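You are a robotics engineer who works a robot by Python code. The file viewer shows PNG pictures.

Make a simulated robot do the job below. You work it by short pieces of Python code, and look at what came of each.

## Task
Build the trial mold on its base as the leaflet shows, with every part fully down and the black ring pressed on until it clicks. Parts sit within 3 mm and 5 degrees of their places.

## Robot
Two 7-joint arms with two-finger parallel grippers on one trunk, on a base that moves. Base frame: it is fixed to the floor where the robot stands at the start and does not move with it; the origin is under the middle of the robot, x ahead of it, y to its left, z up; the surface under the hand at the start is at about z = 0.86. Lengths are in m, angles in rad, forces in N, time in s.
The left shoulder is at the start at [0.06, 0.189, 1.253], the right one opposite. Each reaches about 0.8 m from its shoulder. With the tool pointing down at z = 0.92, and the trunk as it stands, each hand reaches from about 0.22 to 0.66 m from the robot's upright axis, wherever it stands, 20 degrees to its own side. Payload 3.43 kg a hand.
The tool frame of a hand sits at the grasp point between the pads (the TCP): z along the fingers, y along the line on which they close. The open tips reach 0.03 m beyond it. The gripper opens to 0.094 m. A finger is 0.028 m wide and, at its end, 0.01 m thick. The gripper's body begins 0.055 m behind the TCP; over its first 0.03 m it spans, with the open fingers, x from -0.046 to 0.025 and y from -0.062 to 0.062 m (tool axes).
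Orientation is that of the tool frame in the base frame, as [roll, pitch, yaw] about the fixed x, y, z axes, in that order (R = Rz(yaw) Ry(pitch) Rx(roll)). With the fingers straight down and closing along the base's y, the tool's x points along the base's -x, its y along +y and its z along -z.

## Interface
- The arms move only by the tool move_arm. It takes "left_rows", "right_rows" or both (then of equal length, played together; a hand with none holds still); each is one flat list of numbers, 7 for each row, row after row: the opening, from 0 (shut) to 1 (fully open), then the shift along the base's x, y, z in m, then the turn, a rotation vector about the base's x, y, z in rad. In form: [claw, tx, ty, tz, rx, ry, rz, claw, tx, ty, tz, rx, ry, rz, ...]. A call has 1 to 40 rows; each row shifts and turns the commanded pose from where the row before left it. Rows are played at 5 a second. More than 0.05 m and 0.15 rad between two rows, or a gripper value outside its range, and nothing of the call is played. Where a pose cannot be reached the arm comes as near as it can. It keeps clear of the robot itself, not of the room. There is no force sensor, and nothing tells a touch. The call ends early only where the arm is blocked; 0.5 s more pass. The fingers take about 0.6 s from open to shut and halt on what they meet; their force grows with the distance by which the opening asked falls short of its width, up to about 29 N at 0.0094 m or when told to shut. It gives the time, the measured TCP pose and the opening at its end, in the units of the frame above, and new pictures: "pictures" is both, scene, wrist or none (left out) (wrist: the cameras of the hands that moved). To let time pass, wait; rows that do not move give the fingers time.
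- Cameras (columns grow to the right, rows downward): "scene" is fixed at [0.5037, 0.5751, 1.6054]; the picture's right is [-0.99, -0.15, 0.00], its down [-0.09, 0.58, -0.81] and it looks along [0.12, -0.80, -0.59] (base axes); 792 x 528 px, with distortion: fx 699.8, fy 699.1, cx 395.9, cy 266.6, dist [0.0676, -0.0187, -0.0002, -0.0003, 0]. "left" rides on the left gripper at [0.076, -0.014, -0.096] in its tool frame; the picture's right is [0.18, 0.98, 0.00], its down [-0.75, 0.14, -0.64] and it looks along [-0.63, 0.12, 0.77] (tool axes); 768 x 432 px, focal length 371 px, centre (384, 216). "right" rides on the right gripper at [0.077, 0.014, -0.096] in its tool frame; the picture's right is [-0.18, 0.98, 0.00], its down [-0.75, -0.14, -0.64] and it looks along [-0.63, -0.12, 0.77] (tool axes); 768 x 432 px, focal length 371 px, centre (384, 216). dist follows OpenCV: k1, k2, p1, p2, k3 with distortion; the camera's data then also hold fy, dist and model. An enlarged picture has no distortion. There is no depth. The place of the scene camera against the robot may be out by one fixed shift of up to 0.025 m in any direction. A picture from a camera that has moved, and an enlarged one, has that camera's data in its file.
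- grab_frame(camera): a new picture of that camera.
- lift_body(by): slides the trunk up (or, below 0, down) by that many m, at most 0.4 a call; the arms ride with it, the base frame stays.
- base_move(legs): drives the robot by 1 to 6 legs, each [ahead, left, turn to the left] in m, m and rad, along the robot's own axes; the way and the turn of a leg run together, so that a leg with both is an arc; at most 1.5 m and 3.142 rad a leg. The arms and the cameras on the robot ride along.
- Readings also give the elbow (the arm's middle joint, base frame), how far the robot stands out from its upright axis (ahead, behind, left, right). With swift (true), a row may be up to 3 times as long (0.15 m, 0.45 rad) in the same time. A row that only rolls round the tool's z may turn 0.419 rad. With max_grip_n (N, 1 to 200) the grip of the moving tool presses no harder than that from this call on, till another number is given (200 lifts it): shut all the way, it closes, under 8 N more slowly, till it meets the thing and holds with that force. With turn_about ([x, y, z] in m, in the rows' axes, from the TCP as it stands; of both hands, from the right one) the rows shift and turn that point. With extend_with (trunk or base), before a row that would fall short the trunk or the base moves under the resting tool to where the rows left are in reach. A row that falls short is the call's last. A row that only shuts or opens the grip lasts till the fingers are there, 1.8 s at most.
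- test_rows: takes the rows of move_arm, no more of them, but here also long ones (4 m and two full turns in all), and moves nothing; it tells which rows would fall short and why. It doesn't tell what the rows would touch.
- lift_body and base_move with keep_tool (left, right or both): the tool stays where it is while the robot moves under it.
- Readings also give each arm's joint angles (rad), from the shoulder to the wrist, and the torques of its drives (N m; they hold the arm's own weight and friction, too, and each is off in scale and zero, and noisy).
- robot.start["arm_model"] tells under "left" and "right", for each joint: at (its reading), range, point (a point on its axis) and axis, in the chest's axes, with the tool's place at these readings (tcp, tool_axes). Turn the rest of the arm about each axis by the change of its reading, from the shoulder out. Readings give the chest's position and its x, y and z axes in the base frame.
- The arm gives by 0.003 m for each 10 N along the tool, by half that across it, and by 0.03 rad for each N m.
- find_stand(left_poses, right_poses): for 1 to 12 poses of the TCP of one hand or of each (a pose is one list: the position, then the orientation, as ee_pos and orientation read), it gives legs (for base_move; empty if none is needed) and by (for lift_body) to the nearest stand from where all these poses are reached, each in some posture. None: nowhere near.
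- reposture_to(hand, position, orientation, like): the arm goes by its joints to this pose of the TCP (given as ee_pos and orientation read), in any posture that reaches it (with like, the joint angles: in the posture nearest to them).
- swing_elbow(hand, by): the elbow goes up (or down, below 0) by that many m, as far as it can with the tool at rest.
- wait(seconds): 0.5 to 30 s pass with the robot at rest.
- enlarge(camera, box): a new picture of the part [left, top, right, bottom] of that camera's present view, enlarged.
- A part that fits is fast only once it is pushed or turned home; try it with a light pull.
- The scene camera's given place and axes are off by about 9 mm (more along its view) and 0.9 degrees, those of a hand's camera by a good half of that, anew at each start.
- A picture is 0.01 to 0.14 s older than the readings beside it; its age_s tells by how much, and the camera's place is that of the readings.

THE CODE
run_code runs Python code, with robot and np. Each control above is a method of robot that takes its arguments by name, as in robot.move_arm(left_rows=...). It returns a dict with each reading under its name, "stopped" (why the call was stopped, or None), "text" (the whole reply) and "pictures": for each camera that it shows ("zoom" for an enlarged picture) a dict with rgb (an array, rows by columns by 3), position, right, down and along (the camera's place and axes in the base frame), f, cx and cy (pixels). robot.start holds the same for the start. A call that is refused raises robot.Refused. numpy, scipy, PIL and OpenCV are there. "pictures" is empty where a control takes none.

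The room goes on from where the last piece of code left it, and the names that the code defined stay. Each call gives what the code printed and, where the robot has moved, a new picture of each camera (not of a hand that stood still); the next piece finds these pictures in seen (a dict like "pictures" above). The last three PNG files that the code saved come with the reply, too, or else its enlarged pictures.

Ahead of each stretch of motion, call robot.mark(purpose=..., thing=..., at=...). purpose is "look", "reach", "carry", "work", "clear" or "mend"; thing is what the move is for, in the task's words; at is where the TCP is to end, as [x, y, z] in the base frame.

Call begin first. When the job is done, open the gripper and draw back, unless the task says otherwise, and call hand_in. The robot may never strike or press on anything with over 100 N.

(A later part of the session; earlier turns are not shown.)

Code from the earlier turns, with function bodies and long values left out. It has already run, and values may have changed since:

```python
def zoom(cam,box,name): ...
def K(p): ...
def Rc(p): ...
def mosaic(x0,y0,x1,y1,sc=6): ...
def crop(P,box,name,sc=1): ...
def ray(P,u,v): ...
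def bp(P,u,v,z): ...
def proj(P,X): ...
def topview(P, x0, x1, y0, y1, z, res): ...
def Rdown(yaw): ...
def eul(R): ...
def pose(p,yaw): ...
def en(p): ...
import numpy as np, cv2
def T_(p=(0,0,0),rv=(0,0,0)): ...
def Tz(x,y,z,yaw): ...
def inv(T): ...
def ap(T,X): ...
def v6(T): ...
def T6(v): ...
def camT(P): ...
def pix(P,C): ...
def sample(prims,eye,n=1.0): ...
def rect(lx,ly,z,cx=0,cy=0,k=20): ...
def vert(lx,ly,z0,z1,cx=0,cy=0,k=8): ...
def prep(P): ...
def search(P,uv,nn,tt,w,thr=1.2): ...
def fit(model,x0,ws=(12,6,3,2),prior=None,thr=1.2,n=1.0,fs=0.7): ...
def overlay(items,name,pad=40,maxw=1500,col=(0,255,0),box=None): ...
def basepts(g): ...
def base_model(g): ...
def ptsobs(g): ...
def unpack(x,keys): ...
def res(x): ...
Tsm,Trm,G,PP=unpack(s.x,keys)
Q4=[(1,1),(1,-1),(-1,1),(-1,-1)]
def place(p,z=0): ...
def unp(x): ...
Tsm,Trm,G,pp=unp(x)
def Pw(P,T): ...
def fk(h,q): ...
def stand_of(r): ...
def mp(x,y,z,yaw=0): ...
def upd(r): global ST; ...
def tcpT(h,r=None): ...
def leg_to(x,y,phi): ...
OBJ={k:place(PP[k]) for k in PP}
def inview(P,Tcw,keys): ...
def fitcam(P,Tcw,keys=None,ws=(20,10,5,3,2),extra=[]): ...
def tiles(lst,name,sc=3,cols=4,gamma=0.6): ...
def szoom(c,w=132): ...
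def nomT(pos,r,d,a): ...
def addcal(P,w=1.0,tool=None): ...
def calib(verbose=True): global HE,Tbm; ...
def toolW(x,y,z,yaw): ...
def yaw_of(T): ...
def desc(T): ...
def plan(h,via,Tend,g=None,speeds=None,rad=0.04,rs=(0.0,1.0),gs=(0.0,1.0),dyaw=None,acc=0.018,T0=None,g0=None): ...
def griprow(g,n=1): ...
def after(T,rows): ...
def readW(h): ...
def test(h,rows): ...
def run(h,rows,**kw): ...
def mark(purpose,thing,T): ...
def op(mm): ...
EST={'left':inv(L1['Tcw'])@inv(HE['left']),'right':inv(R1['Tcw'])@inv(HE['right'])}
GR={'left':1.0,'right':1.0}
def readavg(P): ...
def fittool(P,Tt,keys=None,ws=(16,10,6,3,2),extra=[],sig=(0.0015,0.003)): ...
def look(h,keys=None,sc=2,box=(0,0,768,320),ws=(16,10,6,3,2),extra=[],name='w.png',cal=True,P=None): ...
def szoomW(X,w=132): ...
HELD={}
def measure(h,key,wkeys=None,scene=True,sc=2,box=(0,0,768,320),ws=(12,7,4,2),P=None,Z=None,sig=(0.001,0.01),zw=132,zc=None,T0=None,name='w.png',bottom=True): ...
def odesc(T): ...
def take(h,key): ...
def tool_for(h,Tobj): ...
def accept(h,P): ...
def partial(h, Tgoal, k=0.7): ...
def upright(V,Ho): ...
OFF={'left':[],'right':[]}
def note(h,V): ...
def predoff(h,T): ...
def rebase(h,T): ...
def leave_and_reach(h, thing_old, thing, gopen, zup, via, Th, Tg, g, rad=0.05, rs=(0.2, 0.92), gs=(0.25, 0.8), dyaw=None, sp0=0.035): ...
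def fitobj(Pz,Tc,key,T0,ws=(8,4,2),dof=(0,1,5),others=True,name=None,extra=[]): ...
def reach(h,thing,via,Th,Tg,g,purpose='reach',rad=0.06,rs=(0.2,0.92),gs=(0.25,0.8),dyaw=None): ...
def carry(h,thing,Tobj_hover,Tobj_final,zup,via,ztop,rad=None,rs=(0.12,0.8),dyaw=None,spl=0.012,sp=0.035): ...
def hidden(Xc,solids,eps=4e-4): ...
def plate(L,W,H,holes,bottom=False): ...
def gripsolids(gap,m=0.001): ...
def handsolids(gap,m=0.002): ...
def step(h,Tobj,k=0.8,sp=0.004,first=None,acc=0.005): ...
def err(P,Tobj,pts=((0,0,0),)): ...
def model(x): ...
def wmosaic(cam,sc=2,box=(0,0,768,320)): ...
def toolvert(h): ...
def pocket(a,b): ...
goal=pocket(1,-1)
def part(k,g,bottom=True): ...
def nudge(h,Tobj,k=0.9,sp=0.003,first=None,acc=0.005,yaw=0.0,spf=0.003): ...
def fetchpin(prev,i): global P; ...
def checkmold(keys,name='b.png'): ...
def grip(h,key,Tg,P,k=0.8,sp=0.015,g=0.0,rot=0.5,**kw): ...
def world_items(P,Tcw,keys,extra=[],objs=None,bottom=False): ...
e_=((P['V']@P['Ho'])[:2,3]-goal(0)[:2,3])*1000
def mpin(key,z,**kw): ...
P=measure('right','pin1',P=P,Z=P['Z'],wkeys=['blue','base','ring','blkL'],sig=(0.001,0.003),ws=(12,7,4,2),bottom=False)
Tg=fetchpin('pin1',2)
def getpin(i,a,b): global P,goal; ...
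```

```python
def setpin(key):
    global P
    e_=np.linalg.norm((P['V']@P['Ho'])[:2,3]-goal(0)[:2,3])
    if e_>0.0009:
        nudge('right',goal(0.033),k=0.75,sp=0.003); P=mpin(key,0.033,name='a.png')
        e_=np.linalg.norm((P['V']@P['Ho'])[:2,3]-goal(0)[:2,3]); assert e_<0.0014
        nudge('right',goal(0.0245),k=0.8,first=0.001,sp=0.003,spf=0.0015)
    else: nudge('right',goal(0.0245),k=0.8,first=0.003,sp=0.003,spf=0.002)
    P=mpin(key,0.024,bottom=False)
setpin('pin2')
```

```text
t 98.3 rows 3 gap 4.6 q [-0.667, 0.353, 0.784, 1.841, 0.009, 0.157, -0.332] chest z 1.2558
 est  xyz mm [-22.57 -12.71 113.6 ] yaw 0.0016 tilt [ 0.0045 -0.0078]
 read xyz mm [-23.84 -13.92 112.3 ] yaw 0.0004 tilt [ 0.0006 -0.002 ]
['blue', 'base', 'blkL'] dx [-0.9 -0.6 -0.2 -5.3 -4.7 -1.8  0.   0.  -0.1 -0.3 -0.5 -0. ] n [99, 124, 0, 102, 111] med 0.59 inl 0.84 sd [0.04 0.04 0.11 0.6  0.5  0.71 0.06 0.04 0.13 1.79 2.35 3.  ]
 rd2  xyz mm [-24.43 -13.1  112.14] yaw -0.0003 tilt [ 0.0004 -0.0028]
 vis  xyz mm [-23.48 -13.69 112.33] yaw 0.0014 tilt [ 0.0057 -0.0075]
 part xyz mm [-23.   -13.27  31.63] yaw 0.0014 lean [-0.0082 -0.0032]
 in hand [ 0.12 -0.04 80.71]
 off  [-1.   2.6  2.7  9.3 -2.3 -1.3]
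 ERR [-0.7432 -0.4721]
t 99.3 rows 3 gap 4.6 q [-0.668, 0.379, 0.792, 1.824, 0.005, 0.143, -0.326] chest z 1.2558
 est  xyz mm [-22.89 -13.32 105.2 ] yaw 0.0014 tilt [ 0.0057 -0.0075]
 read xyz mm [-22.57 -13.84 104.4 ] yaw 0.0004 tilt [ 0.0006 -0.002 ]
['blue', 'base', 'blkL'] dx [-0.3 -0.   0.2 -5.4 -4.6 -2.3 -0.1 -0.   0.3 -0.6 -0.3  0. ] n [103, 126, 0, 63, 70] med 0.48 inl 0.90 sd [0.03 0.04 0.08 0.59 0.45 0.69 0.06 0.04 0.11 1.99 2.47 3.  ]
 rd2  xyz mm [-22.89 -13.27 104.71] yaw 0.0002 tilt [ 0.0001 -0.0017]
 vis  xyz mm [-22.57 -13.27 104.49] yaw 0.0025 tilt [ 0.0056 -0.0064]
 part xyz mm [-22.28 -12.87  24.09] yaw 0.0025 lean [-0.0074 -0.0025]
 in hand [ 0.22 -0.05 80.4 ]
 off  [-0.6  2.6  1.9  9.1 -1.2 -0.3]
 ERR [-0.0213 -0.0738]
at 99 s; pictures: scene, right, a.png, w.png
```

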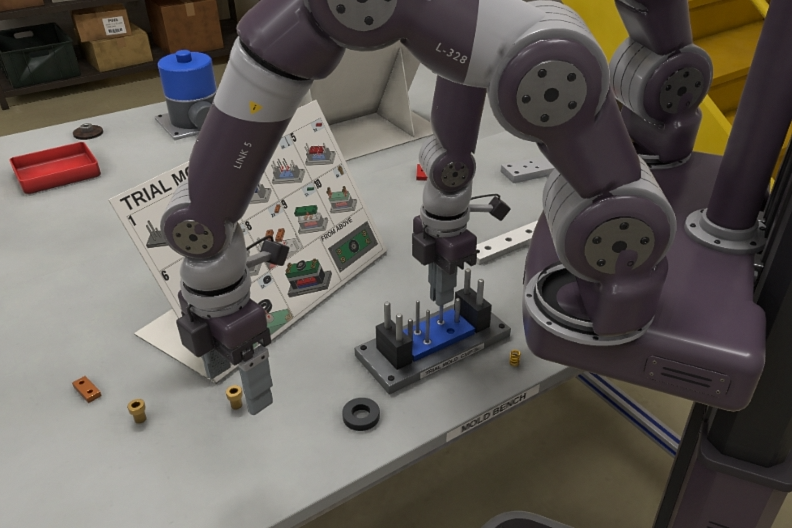

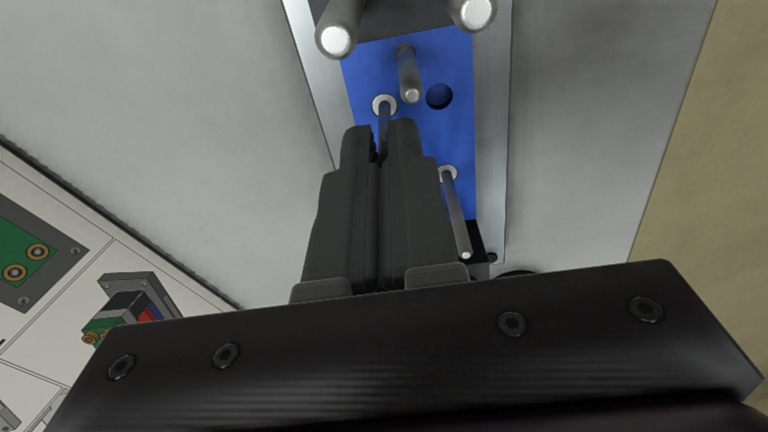

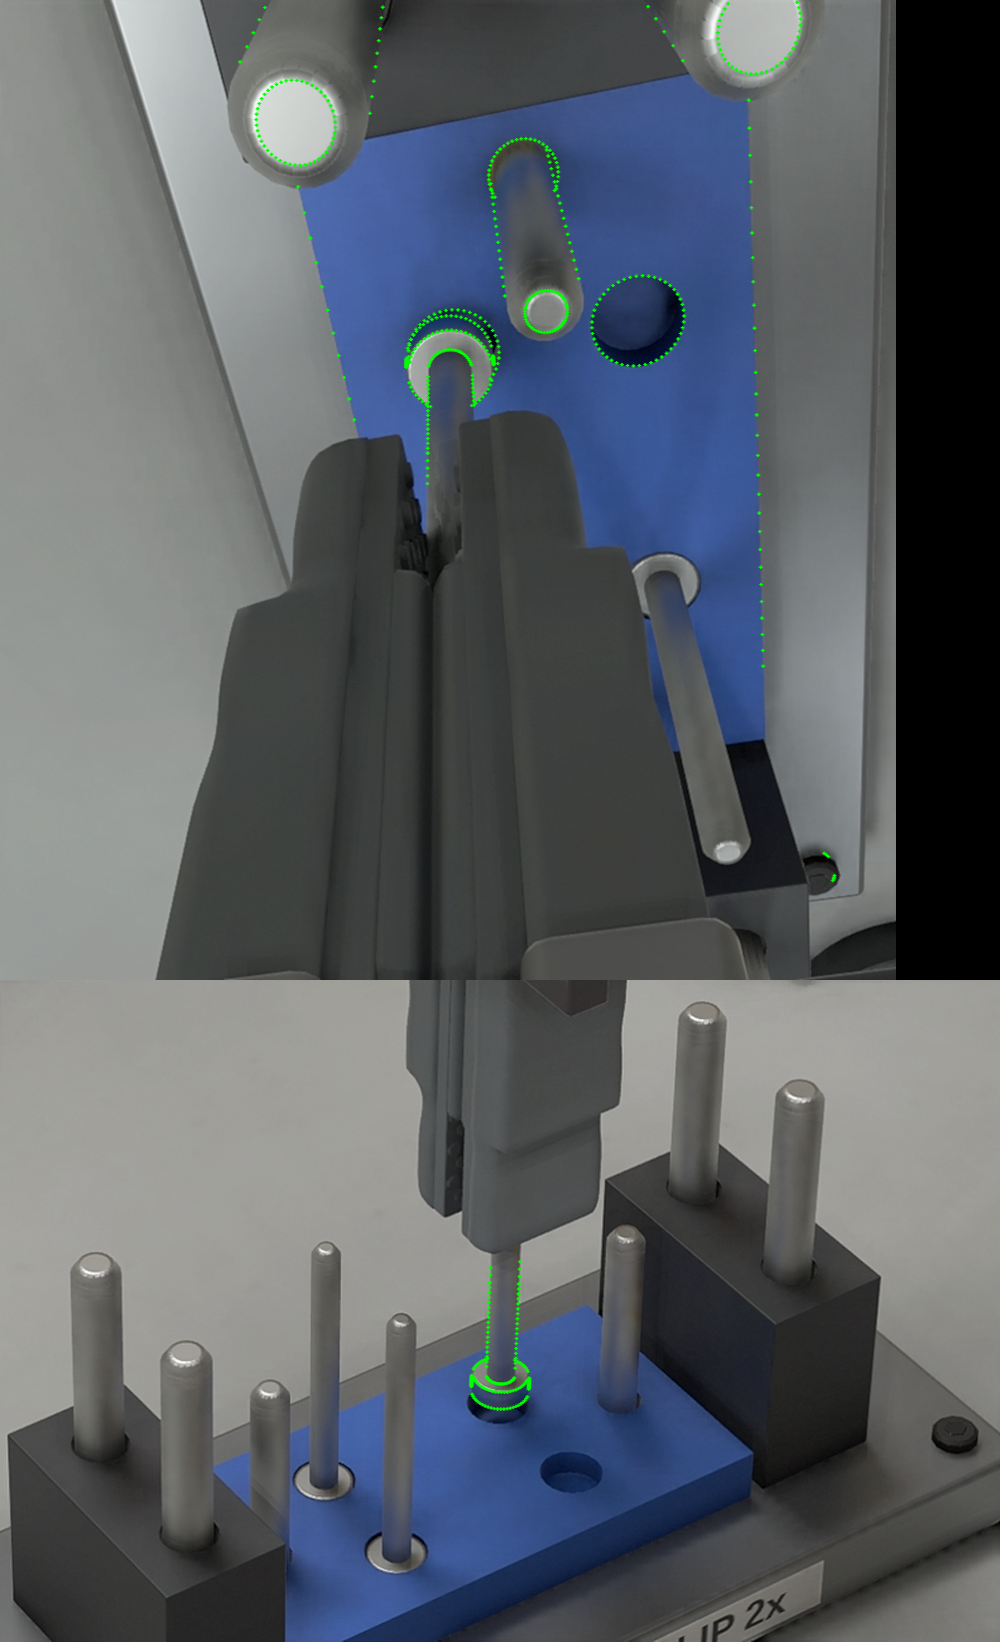

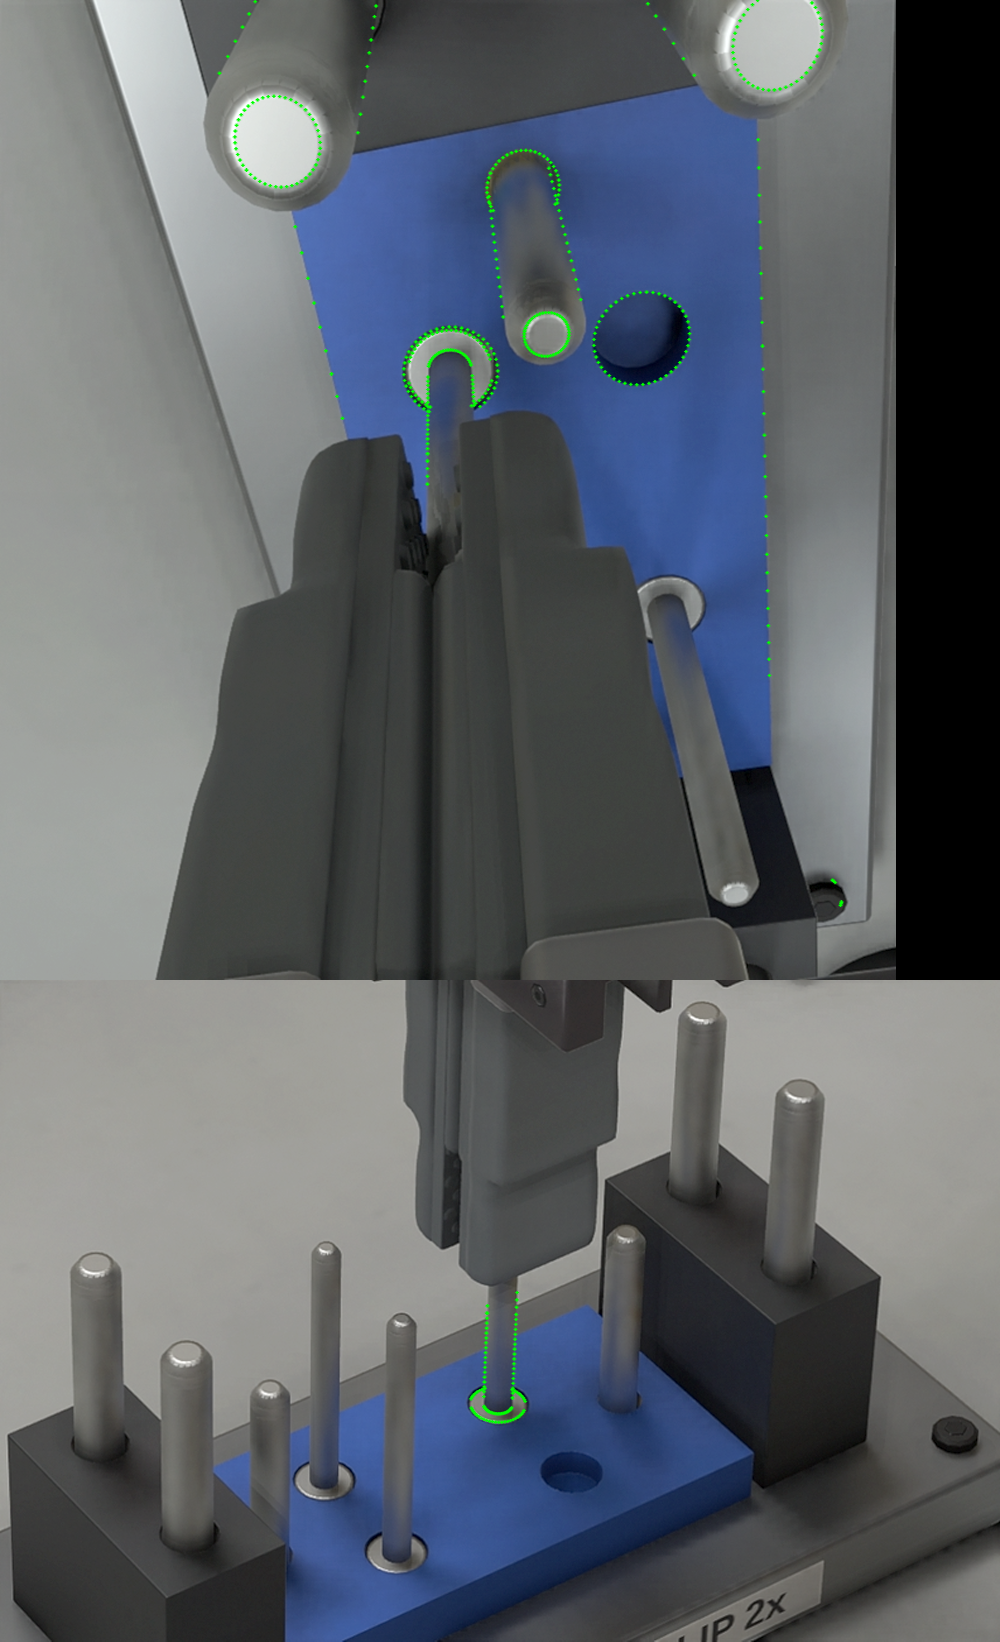

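```python
Tg=fetchpin('pin2',3)
Z=checkmold(['blue','pin0','pin1','pin2'])
d=P['V'][:2,3]-Tg[:2,3]; assert np.linalg.norm(d)<0.005
getpin(3,-1,1)
```

```text
every row is in reach
t 99.9 rows 1 gap 14.6 q [-0.667, 0.379, 0.791, 1.824, 0.005, 0.145, -0.328] chest z 1.2558
 est  xyz mm [-22.57 -13.27 104.49] yaw 0.0025 tilt [ 0.0056 -0.0064]
 read xyz mm [-23.08 -13.66 105.8 ] yaw 0.0004 tilt [ 0.0006 -0.001 ]
t 104.0 rows 15 gap 29.8 q [0.916, 0.195, 0.915, 1.972, 0.016, 0.059, -1.922] chest z 1.2515
 est  xyz mm [-380.08 -148.61  113.54] yaw -0.0037 tilt [0.0077 0.0003]
 read xyz mm [-380.32 -147.6   114.1 ] yaw 0.0014 tilt [-0.0006 -0.    ]
['rack', 'pin3', 'buR1', 'green'] dx [-0.4 -0.4  0.7 -3.2 -1.8  1.4] n 364 med 0.34 inl 0.96 sd [0.08 0.08 0.1  0.74 0.73 0.41]
 rd2  xyz mm [-381.15 -146.85  114.05] yaw 0.0011 tilt [ 0.     -0.0006]
 vis  xyz mm [-380.72 -147.22  113.36] yaw -0.0003 tilt [ 0.0032 -0.0025]
 off  [-1.3  4.   1.8  4.6 -4.   3.1]
blue xyz mm [-0.28  0.05 18.  ] yaw -0.0065 lean [0. 0.] n 209 med 0.26 inl 0.97 sd [0.04 0.04 1.25]
pin0 xyz mm [ 21.56 -13.41  24.  ] yaw 0.0000 lean [0. 0.] n 122 med 0.45 inl 0.98 sd [0.07 0.09]
pin1 xyz mm [21.92 13.16 24.  ] yaw 0.0000 lean [0. 0.] n 124 med 0.34 inl 0.98 sd [0.06 0.08]
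pin2 xyz mm [-22.49 -12.99  24.  ] yaw 0.0000 lean [0. 0.] n 127 med 0.41 inl 0.98 sd [0.07 0.09]
t 106.3 rows 5 gap 4.5 q [0.904, 0.258, 0.998, 1.871, -0.01, 0.012, -1.883] chest z 1.2507
 est  xyz mm [-379.98 -149.33   84.9 ] yaw -0.0002 tilt [ 0.0016 -0.0012]
 read xyz mm [-379.51 -151.66   85.8 ] yaw -0.0016 tilt [ 0.0016 -0.001 ]
['rack'] dx [-0.6  0.4  0.6 -0.2  0.3 -1.   0.2 -0.1 -0.2 -0.9  0.8  0. ] n [34, 64] med 0.39 inl 0.89 sd [0.28 0.22 0.39 2.96 2.93 1.94 0.33 0.07 0.83 2.57 4.9  5.  ]
 rd2  xyz mm [-379.38 -150.41   85.77] yaw -0.0021 tilt [0.0003 0.0008]
 vis  xyz mm [-378.73 -149.98   85.16] yaw -0.0011 tilt [0.0004 0.0011]
 part xyz mm [-378.64 -150.03    3.07] yaw -0.0011 lean [0.0019 0.0005]
 in hand [-0.18 -0.09 82.1 ]
 off  [-0.   3.4  2.   3.5 -1.6  2.2]
every row is in reach
t 112.1 rows 23 gap 4.5 q [-0.764, 0.269, 0.841, 1.834, -0.023, 0.192, -0.202] chest z 1.25
 est  xyz mm [-21.19  13.83 118.62] yaw 0.0043 tilt [-0.0021 -0.0042]
 read xyz mm [-22.03  13.61 119.2 ] yaw -0.0006 tilt [-0.0056 -0.002 ]
['blue', 'base', 'ring', 'blkL'] dx [-0.6 -0.7 -0.3 -7.8  2.6 -2.2  1.   0.1 -0.4 -1.7  0.2 -0. ] n [81, 89, 3, 0, 97, 108] med 0.62 inl 0.83 sd [0.04 0.06 0.18 0.74 0.71 0.96 0.08 0.04 0.18 1.8  2.33 3.  ]
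 rd2  xyz mm [-22.16  14.54 119.45] yaw -0.0004 tilt [-0.0051 -0.0018]
 vis  xyz mm [-21.56  13.82 119.77] yaw 0.0018 tilt [0.0027 0.0007]
 part xyz mm [-21.64  14.01  38.14] yaw 0.0018 lean [ 0.0009 -0.001 ]
 in hand [ 0.02 -0.03 81.63]
 off  [-0.4  3.4  3.2  8.3  3.3 -0.3]
 ERR [0.5478 0.8193]
at 112 s; pictures: scene, right, b.png, a.png, w.png
```

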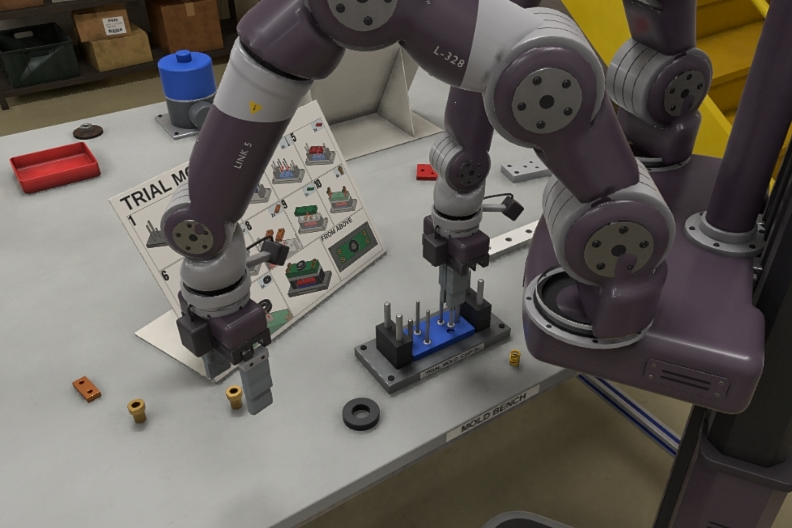

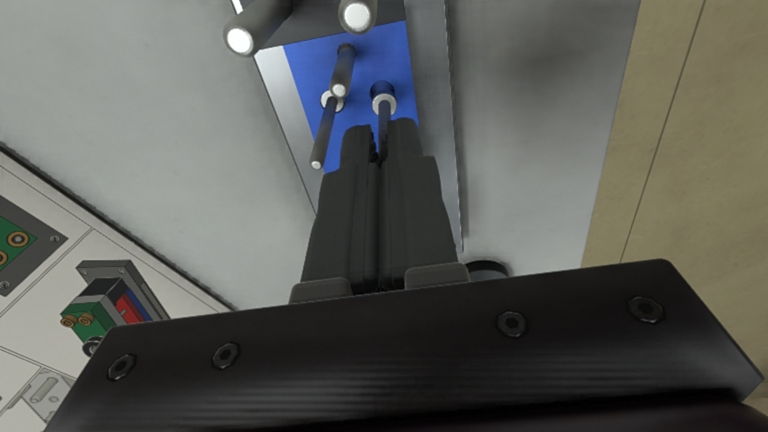

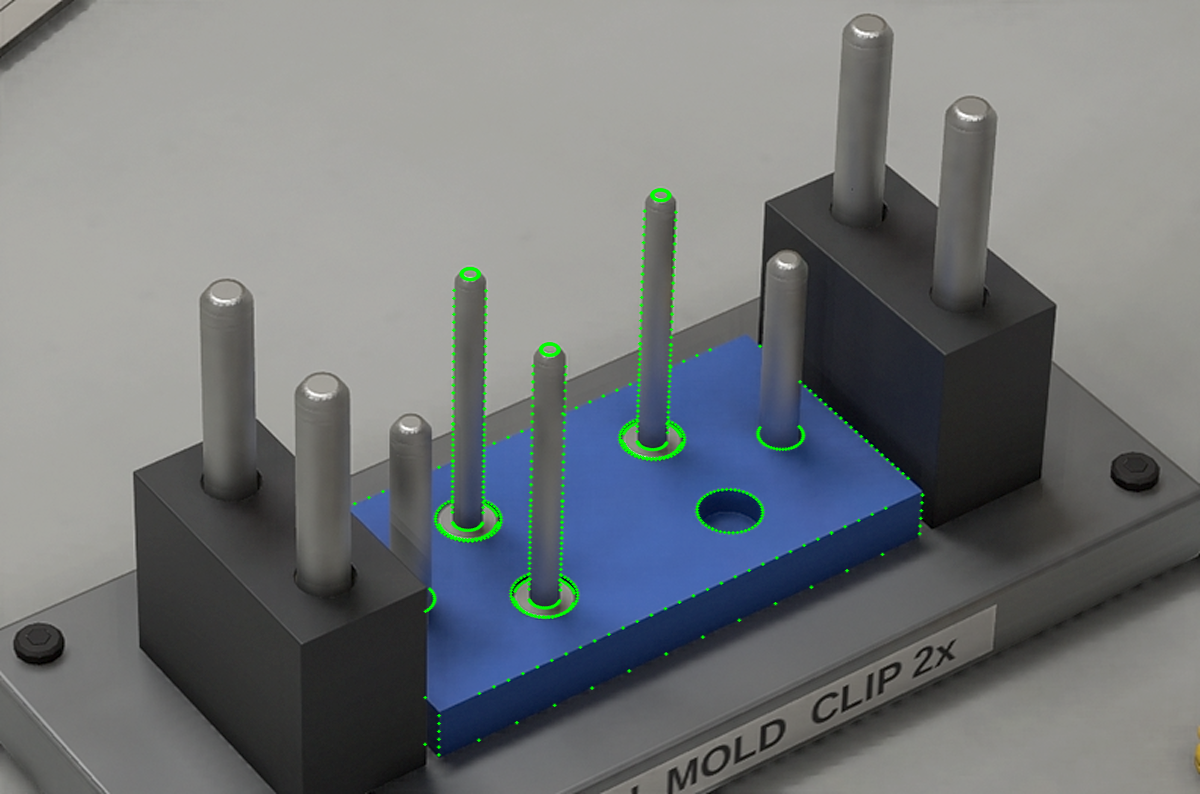

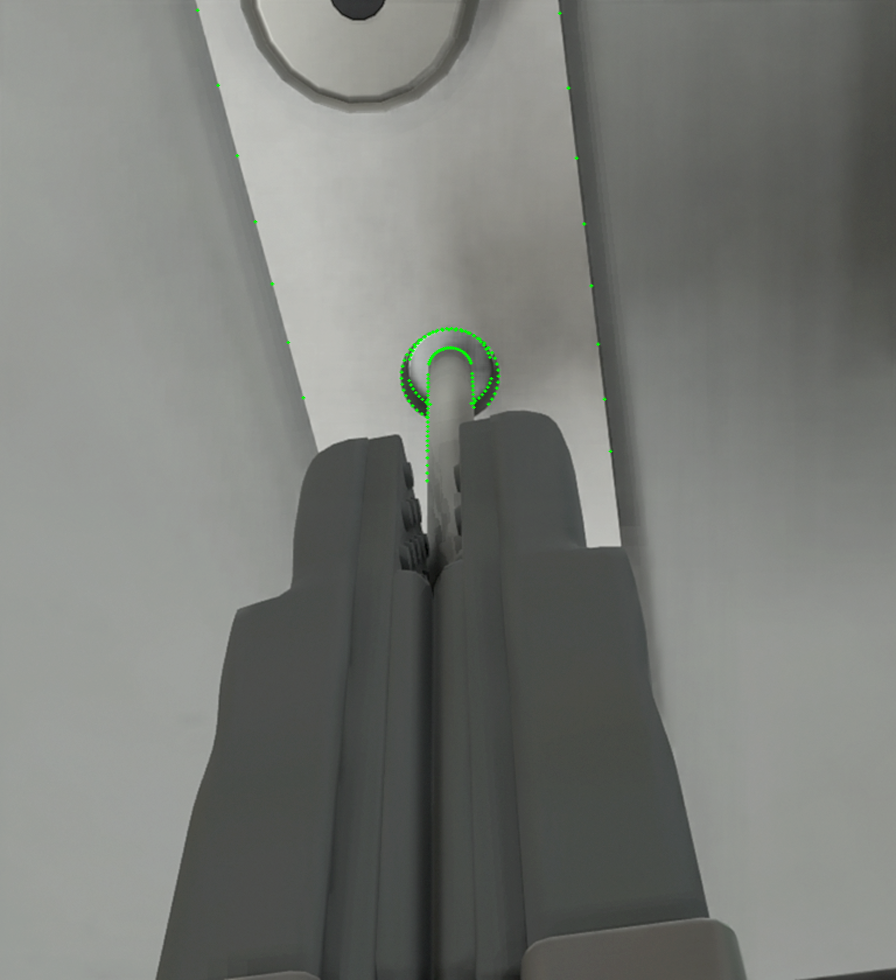

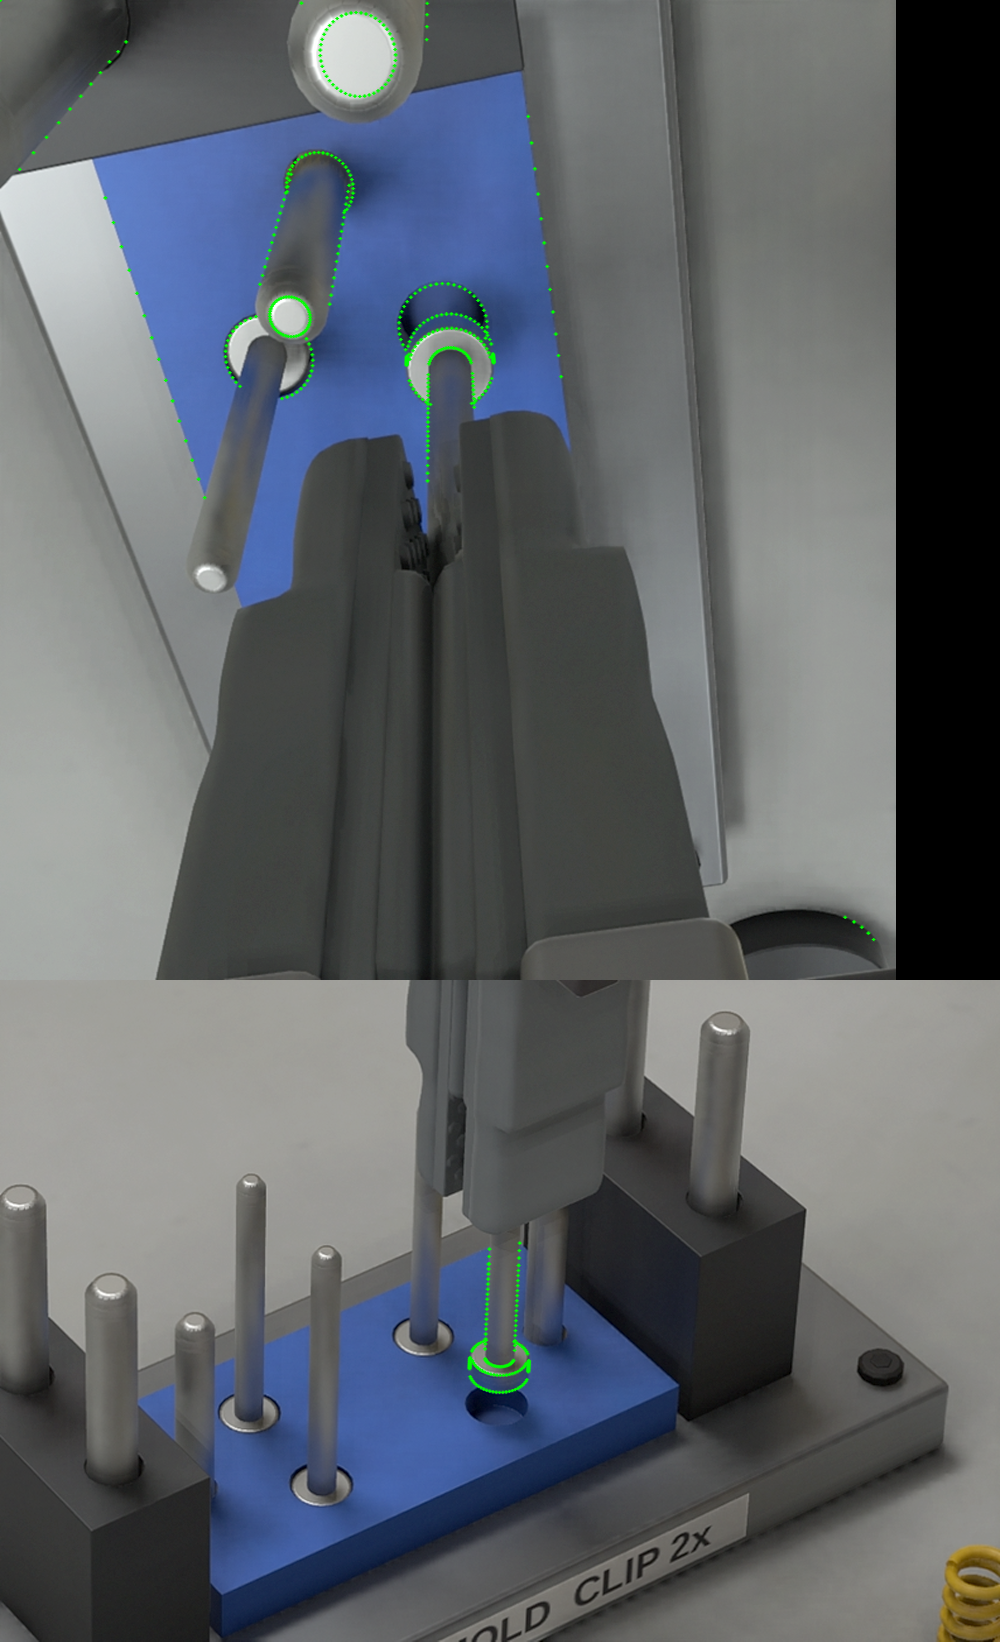

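```python
_plan=plan
def plan(h,via,Tend,g=None,g0=None,**kw):
    rows=_plan(h,via,Tend,g=g,g0=g0,**kw); cur=GR[h] if g0 is None else g0; fin=rows[-1,0]; q=op(4)
    for r in rows:   # change the opening only in steps of at least 4 mm
        if abs(r[0]-cur)>=q: cur=fin if abs(fin-r[0])<q else r[0]
        r[0]=cur
    if abs(rows[-1,0]-fin)>1e-9 and abs(rows[-1,0]-fin)>=op(3): rows[-1,0]=fin
    return rows
nudge('right',goal(0.0245),k=0.45,first=0.003,sp=0.003,spf=0.002)
P=mpin('pin3',0.024,bottom=False)
```

```text
t 113.6 rows 6 gap 4.5 q [-0.761, 0.312, 0.859, 1.806, -0.03, 0.164, -0.199] chest z 1.25
 est  xyz mm [-21.81  13.45 106.13] yaw 0.0018 tilt [0.0027 0.0007]
 read xyz mm [-21.25  13.58 106.2 ] yaw 0.0004 tilt [-0.0056  0.002 ]
['blue', 'base', 'blkL'] dx [-0.2 -1.1 -0.7 -4.4  0.4  1.   0.3 -0.1 -0.5 -0.6  2.1 -0. ] n [86, 95, 0, 64, 71] med 0.54 inl 0.85 sd [0.06 0.07 0.2  0.87 0.64 1.27 0.09 0.05 0.21 1.93 2.46 3.  ]
 rd2  xyz mm [-21.82  14.12 106.08] yaw 0.0007 tilt [-0.0055  0.0025]
 vis  xyz mm [-21.62  13.05 106.82] yaw -0.0003 tilt [-0.0011  0.0029]
 part xyz mm [-21.57  12.83  24.69] yaw -0.0003 lean [0.0052 0.0034]
 in hand [-0.29 -0.13 82.13]
 off  [-0.2  3.   3.8  4.5  5.4 -2.4]
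 ERR [ 0.6236 -0.3613]
at 114 s; pictures: scene, right, w.png
```

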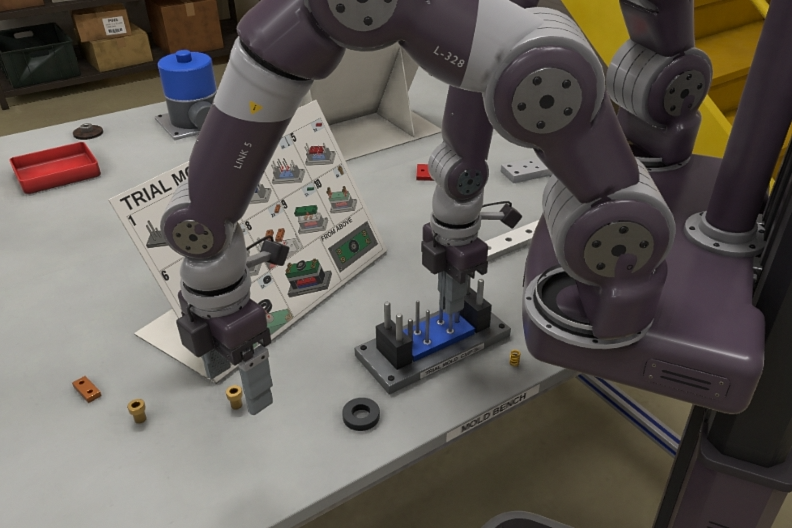

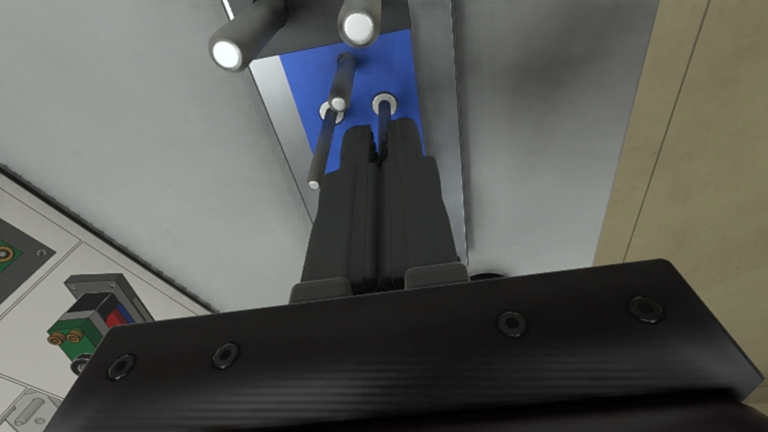

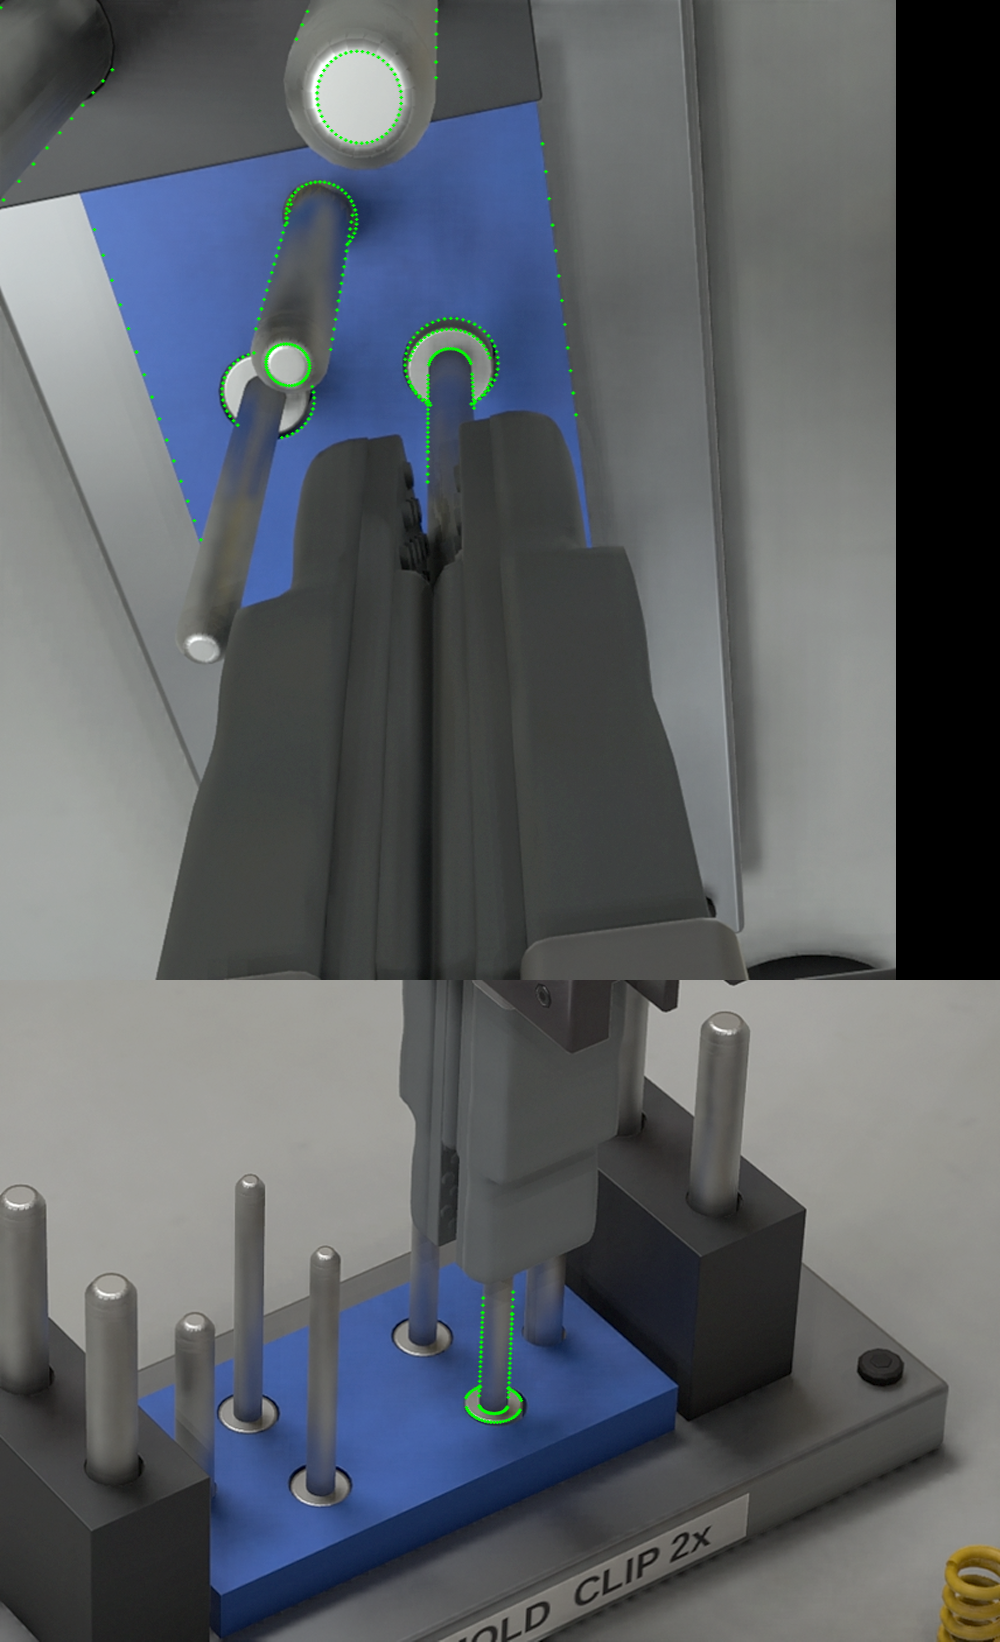

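```python
OBJ['pin3']=Tz(*(EST['right']@HELD['right'][1])[:2,3],0.024,0); HELD.pop('right')
p=PP['red']; Tg=toolW(p[0],p[1],0.0322,p[2]); Th=Tg.copy(); Th[2,3]=0.072
leave_and_reach('right','ejector pin','red plate',op(15),0.18,[(-0.19,-0.21,0.165),(p[0],p[1],0.125)],Th,Tg,op(78),rad=[0.03,0.1,0.05],sp0=0.025,gs=(0.3,0.75))
P=look('right',name='a.png'); note('right',P['V'])
Z=checkmold(['blue','pin0','pin1','pin2','pin3'])
```

```text
every row is in reach
t 114.2 rows 1 gap 14.4 q [-0.763, 0.312, 0.857, 1.805, -0.03, 0.168, -0.197] chest z 1.25
 est  xyz mm [-21.62  13.05 106.82] yaw -0.0003 tilt [-0.0011  0.0029]
 read xyz mm [-21.12  13.73 105.7 ] yaw 0.0004 tilt [-0.0056  0.002 ]
t 119.0 rows 18 gap 77.6 q [0.653, 1.129, 0.335, 0.878, -0.003, 0.796, -1.016] chest z 1.2509
 est  xyz mm [-341.58 -444.81   73.86] yaw -0.6305 tilt [0.002  0.0036]
 read xyz mm [-339.08 -446.47   72.6 ] yaw -0.6216 tilt [-0.0029  0.0021]
['red'] dx [ 0.9  0.2  0.6 -0.4 -0.9  0.9] n 240 med 0.23 inl 1.00 sd [0.09 0.12 0.13 1.78 1.47 0.68]
 rd2  xyz mm [-339.01 -445.92   72.31] yaw -0.6218 tilt [-0.0026  0.003 ]
 vis  xyz mm [-339.6  -445.19   71.75] yaw -0.6227 tilt [-0.0028  0.0021]
 off  [1.8 2.6 1.7 2.1 0.2 5.5]
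blue xyz mm [-0.04  0.05 18.  ] yaw -0.0067 lean [0. 0.] n 204 med 0.26 inl 0.95 sd [0.04 0.04 1.28]
pin0 xyz mm [ 21.82 -13.43  24.  ] yaw 0.0000 lean [0. 0.] n 122 med 0.43 inl 0.96 sd [0.07 0.09]
pin1 xyz mm [22.2  13.17 24.  ] yaw 0.0000 lean [0. 0.] n 124 med 0.36 inl 0.99 sd [0.06 0.08]
pin2 xyz mm [-22.21 -12.97  24.  ] yaw 0.0000 lean [0. 0.] n 127 med 0.38 inl 0.98 sd [0.07 0.08]
pin3 xyz mm [-21.66  12.99  24.  ] yaw 0.0000 lean [0. 0.] n 122 med 0.40 inl 0.95 sd [0.07 0.09]
at 119 s; pictures: scene, right, a.png, b.png
```

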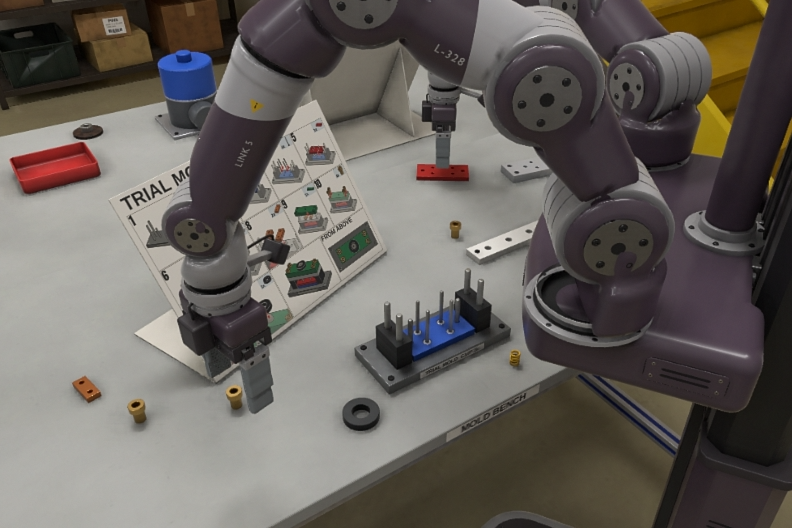

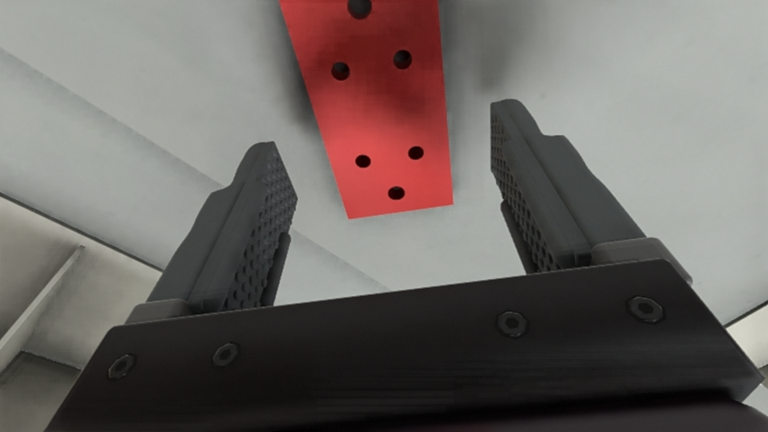

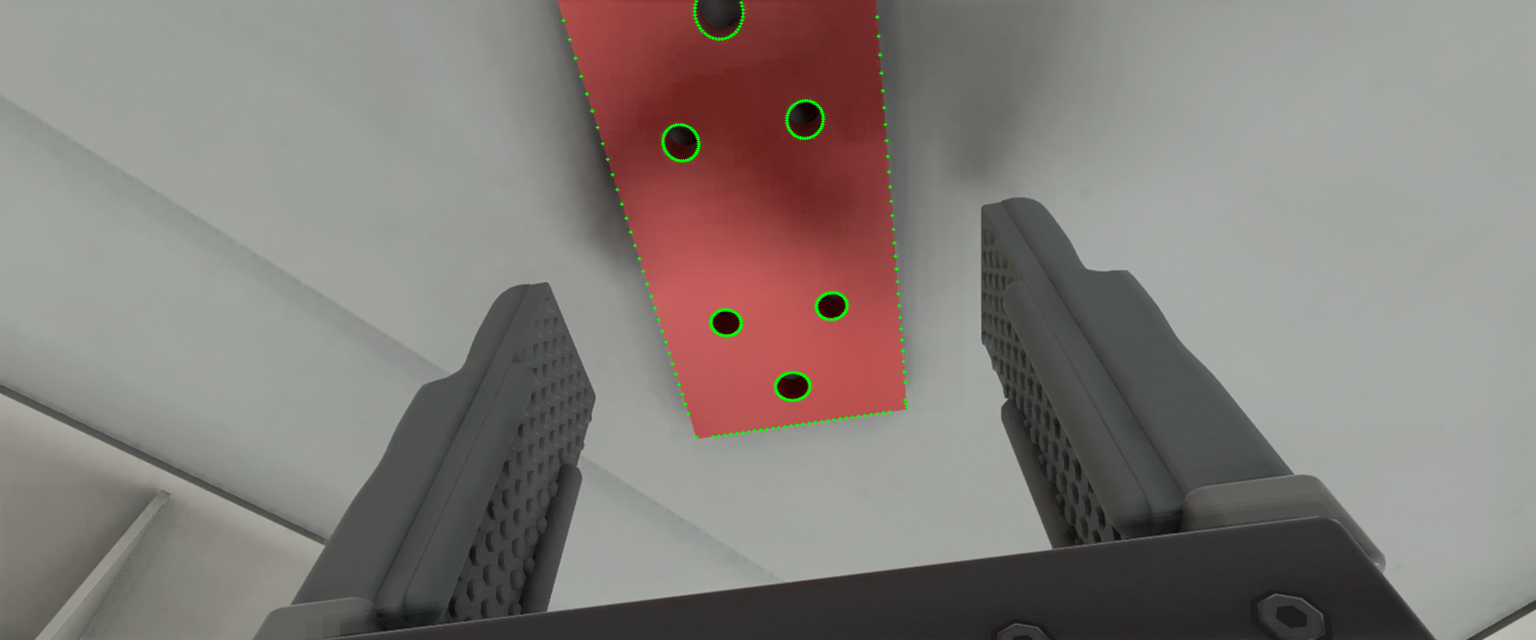

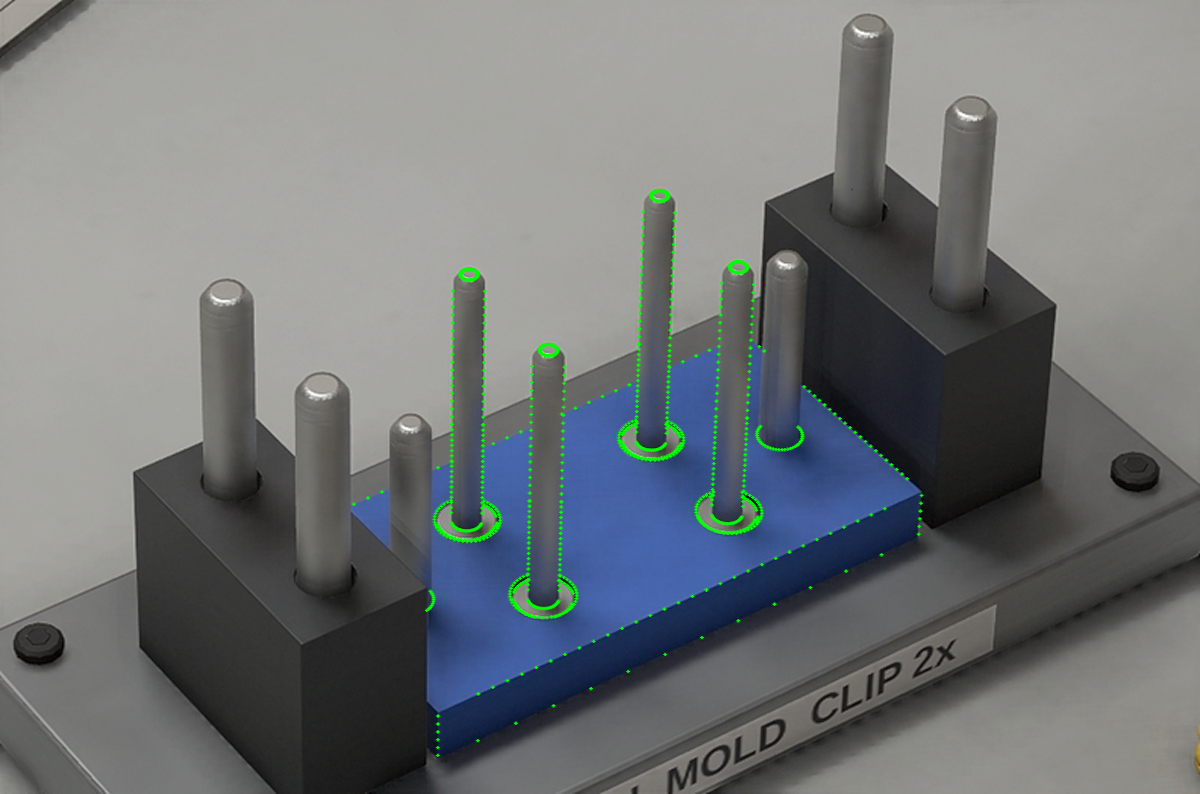

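```python
grip('right','red',Tg,P)
P=measure('right','red',name='a.png',sig=(0.002,0.01),zc=Tg[:3,3]*[1,1,0.5]); accept('right',P); note('right',P['V'])
assert P['Ho'][2,3]<0.0345 and abs(ST['right_finger_gap']-0.0577)<0.001
goal=lambda z:Tz(0,-0.0001,z,0)
carry('right','red plate',goal(0.101),goal(0.030),0.10,[(-0.18,-0.21,0.15),(-0.05,-0.06,0.18)],0.18,sp=0.03)
WK=['base','blkL','blkR','ring','blue']
P=measure('right','red',wkeys=WK,zc=(0,0,0.095),sig=(0.001,0.01),zw=150); note('right',P['V']); accept('right',P)
```

```text
t 121.2 rows 6 gap 57.3 q [0.658, 1.243, 0.318, 0.805, -0.003, 0.775, -1.014] chest z 1.2509
 est  xyz mm [-341.57 -445.44   32.2 ] yaw -0.6251 tilt [-0.0014  0.001 ]
 read xyz mm [-342.22 -444.89   35.  ] yaw -0.6306 tilt [0.0003 0.0048]
[] dx [-0.  -1.1  0.5 -0.1 -1.4 -0.   0.5 -0.   0.9  0.9 -2.2  2.9] n [246, 266] med 0.21 inl 1.00 sd [0.07 0.85 0.46 2.32 1.68 1.88 0.05 0.03 0.08 2.3  1.28 0.64]
 rd2  xyz mm [-342.18 -443.98   34.34] yaw -0.6311 tilt [0.0004 0.0042]
 vis  xyz mm [-342.81 -444.85   33.81] yaw -0.6311 tilt [-0.0003  0.003 ]
 part xyz mm [-342.55 -445.15   -0.29] yaw -0.6282 lean [0.0006 0.0009]
 in hand [-0.46 -0.01 34.09]
 off  [ 0.5  3.2  3.3  3.1  2.1 -0.5]
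every row is in reach
t 127.6 rows 26 gap 0.0 q [-0.74, 0.297, 0.761, 1.798, -0.012, 0.281, -0.239] chest z 1.2512
 est  xyz mm [  0.24   0.18 135.55] yaw -0.0012 tilt [-0.0027  0.0006]
 read xyz mm [  2.02   0.04 135.5 ] yaw 0.0014 tilt [-0.0046 -0.004 ]
Traceback (most recent call last):
  File "code61", line 6, in <module>
    carry('right','red plate',goal(0.101),goal(0.030),0.10,[(-0.18,-0.21,0.15),(-0.05,-0.06,0.18)],0.18,sp=0.03)
    ~~~~~^^^^^^^^^^^^^^^^^^^^^^^^^^^^^^^^^^^^^^^^^^^^^^^^^^^^^^^^^^^^^^^^^^^^^^^^^^^^^^^^^^^^^^^^^^^^^^^^^^^^^^^
  File "code40", line 10, in carry
    assert abs(ST[h+'_finger_gap']-g0)<0.002,'the part is no longer held as before'
           ^^^^^^^^^^^^^^^^^^^^^^^^^^^^^^^^^
AssertionError: the part is no longer held as before
at 128 s; pictures: scene, right, a.png
```

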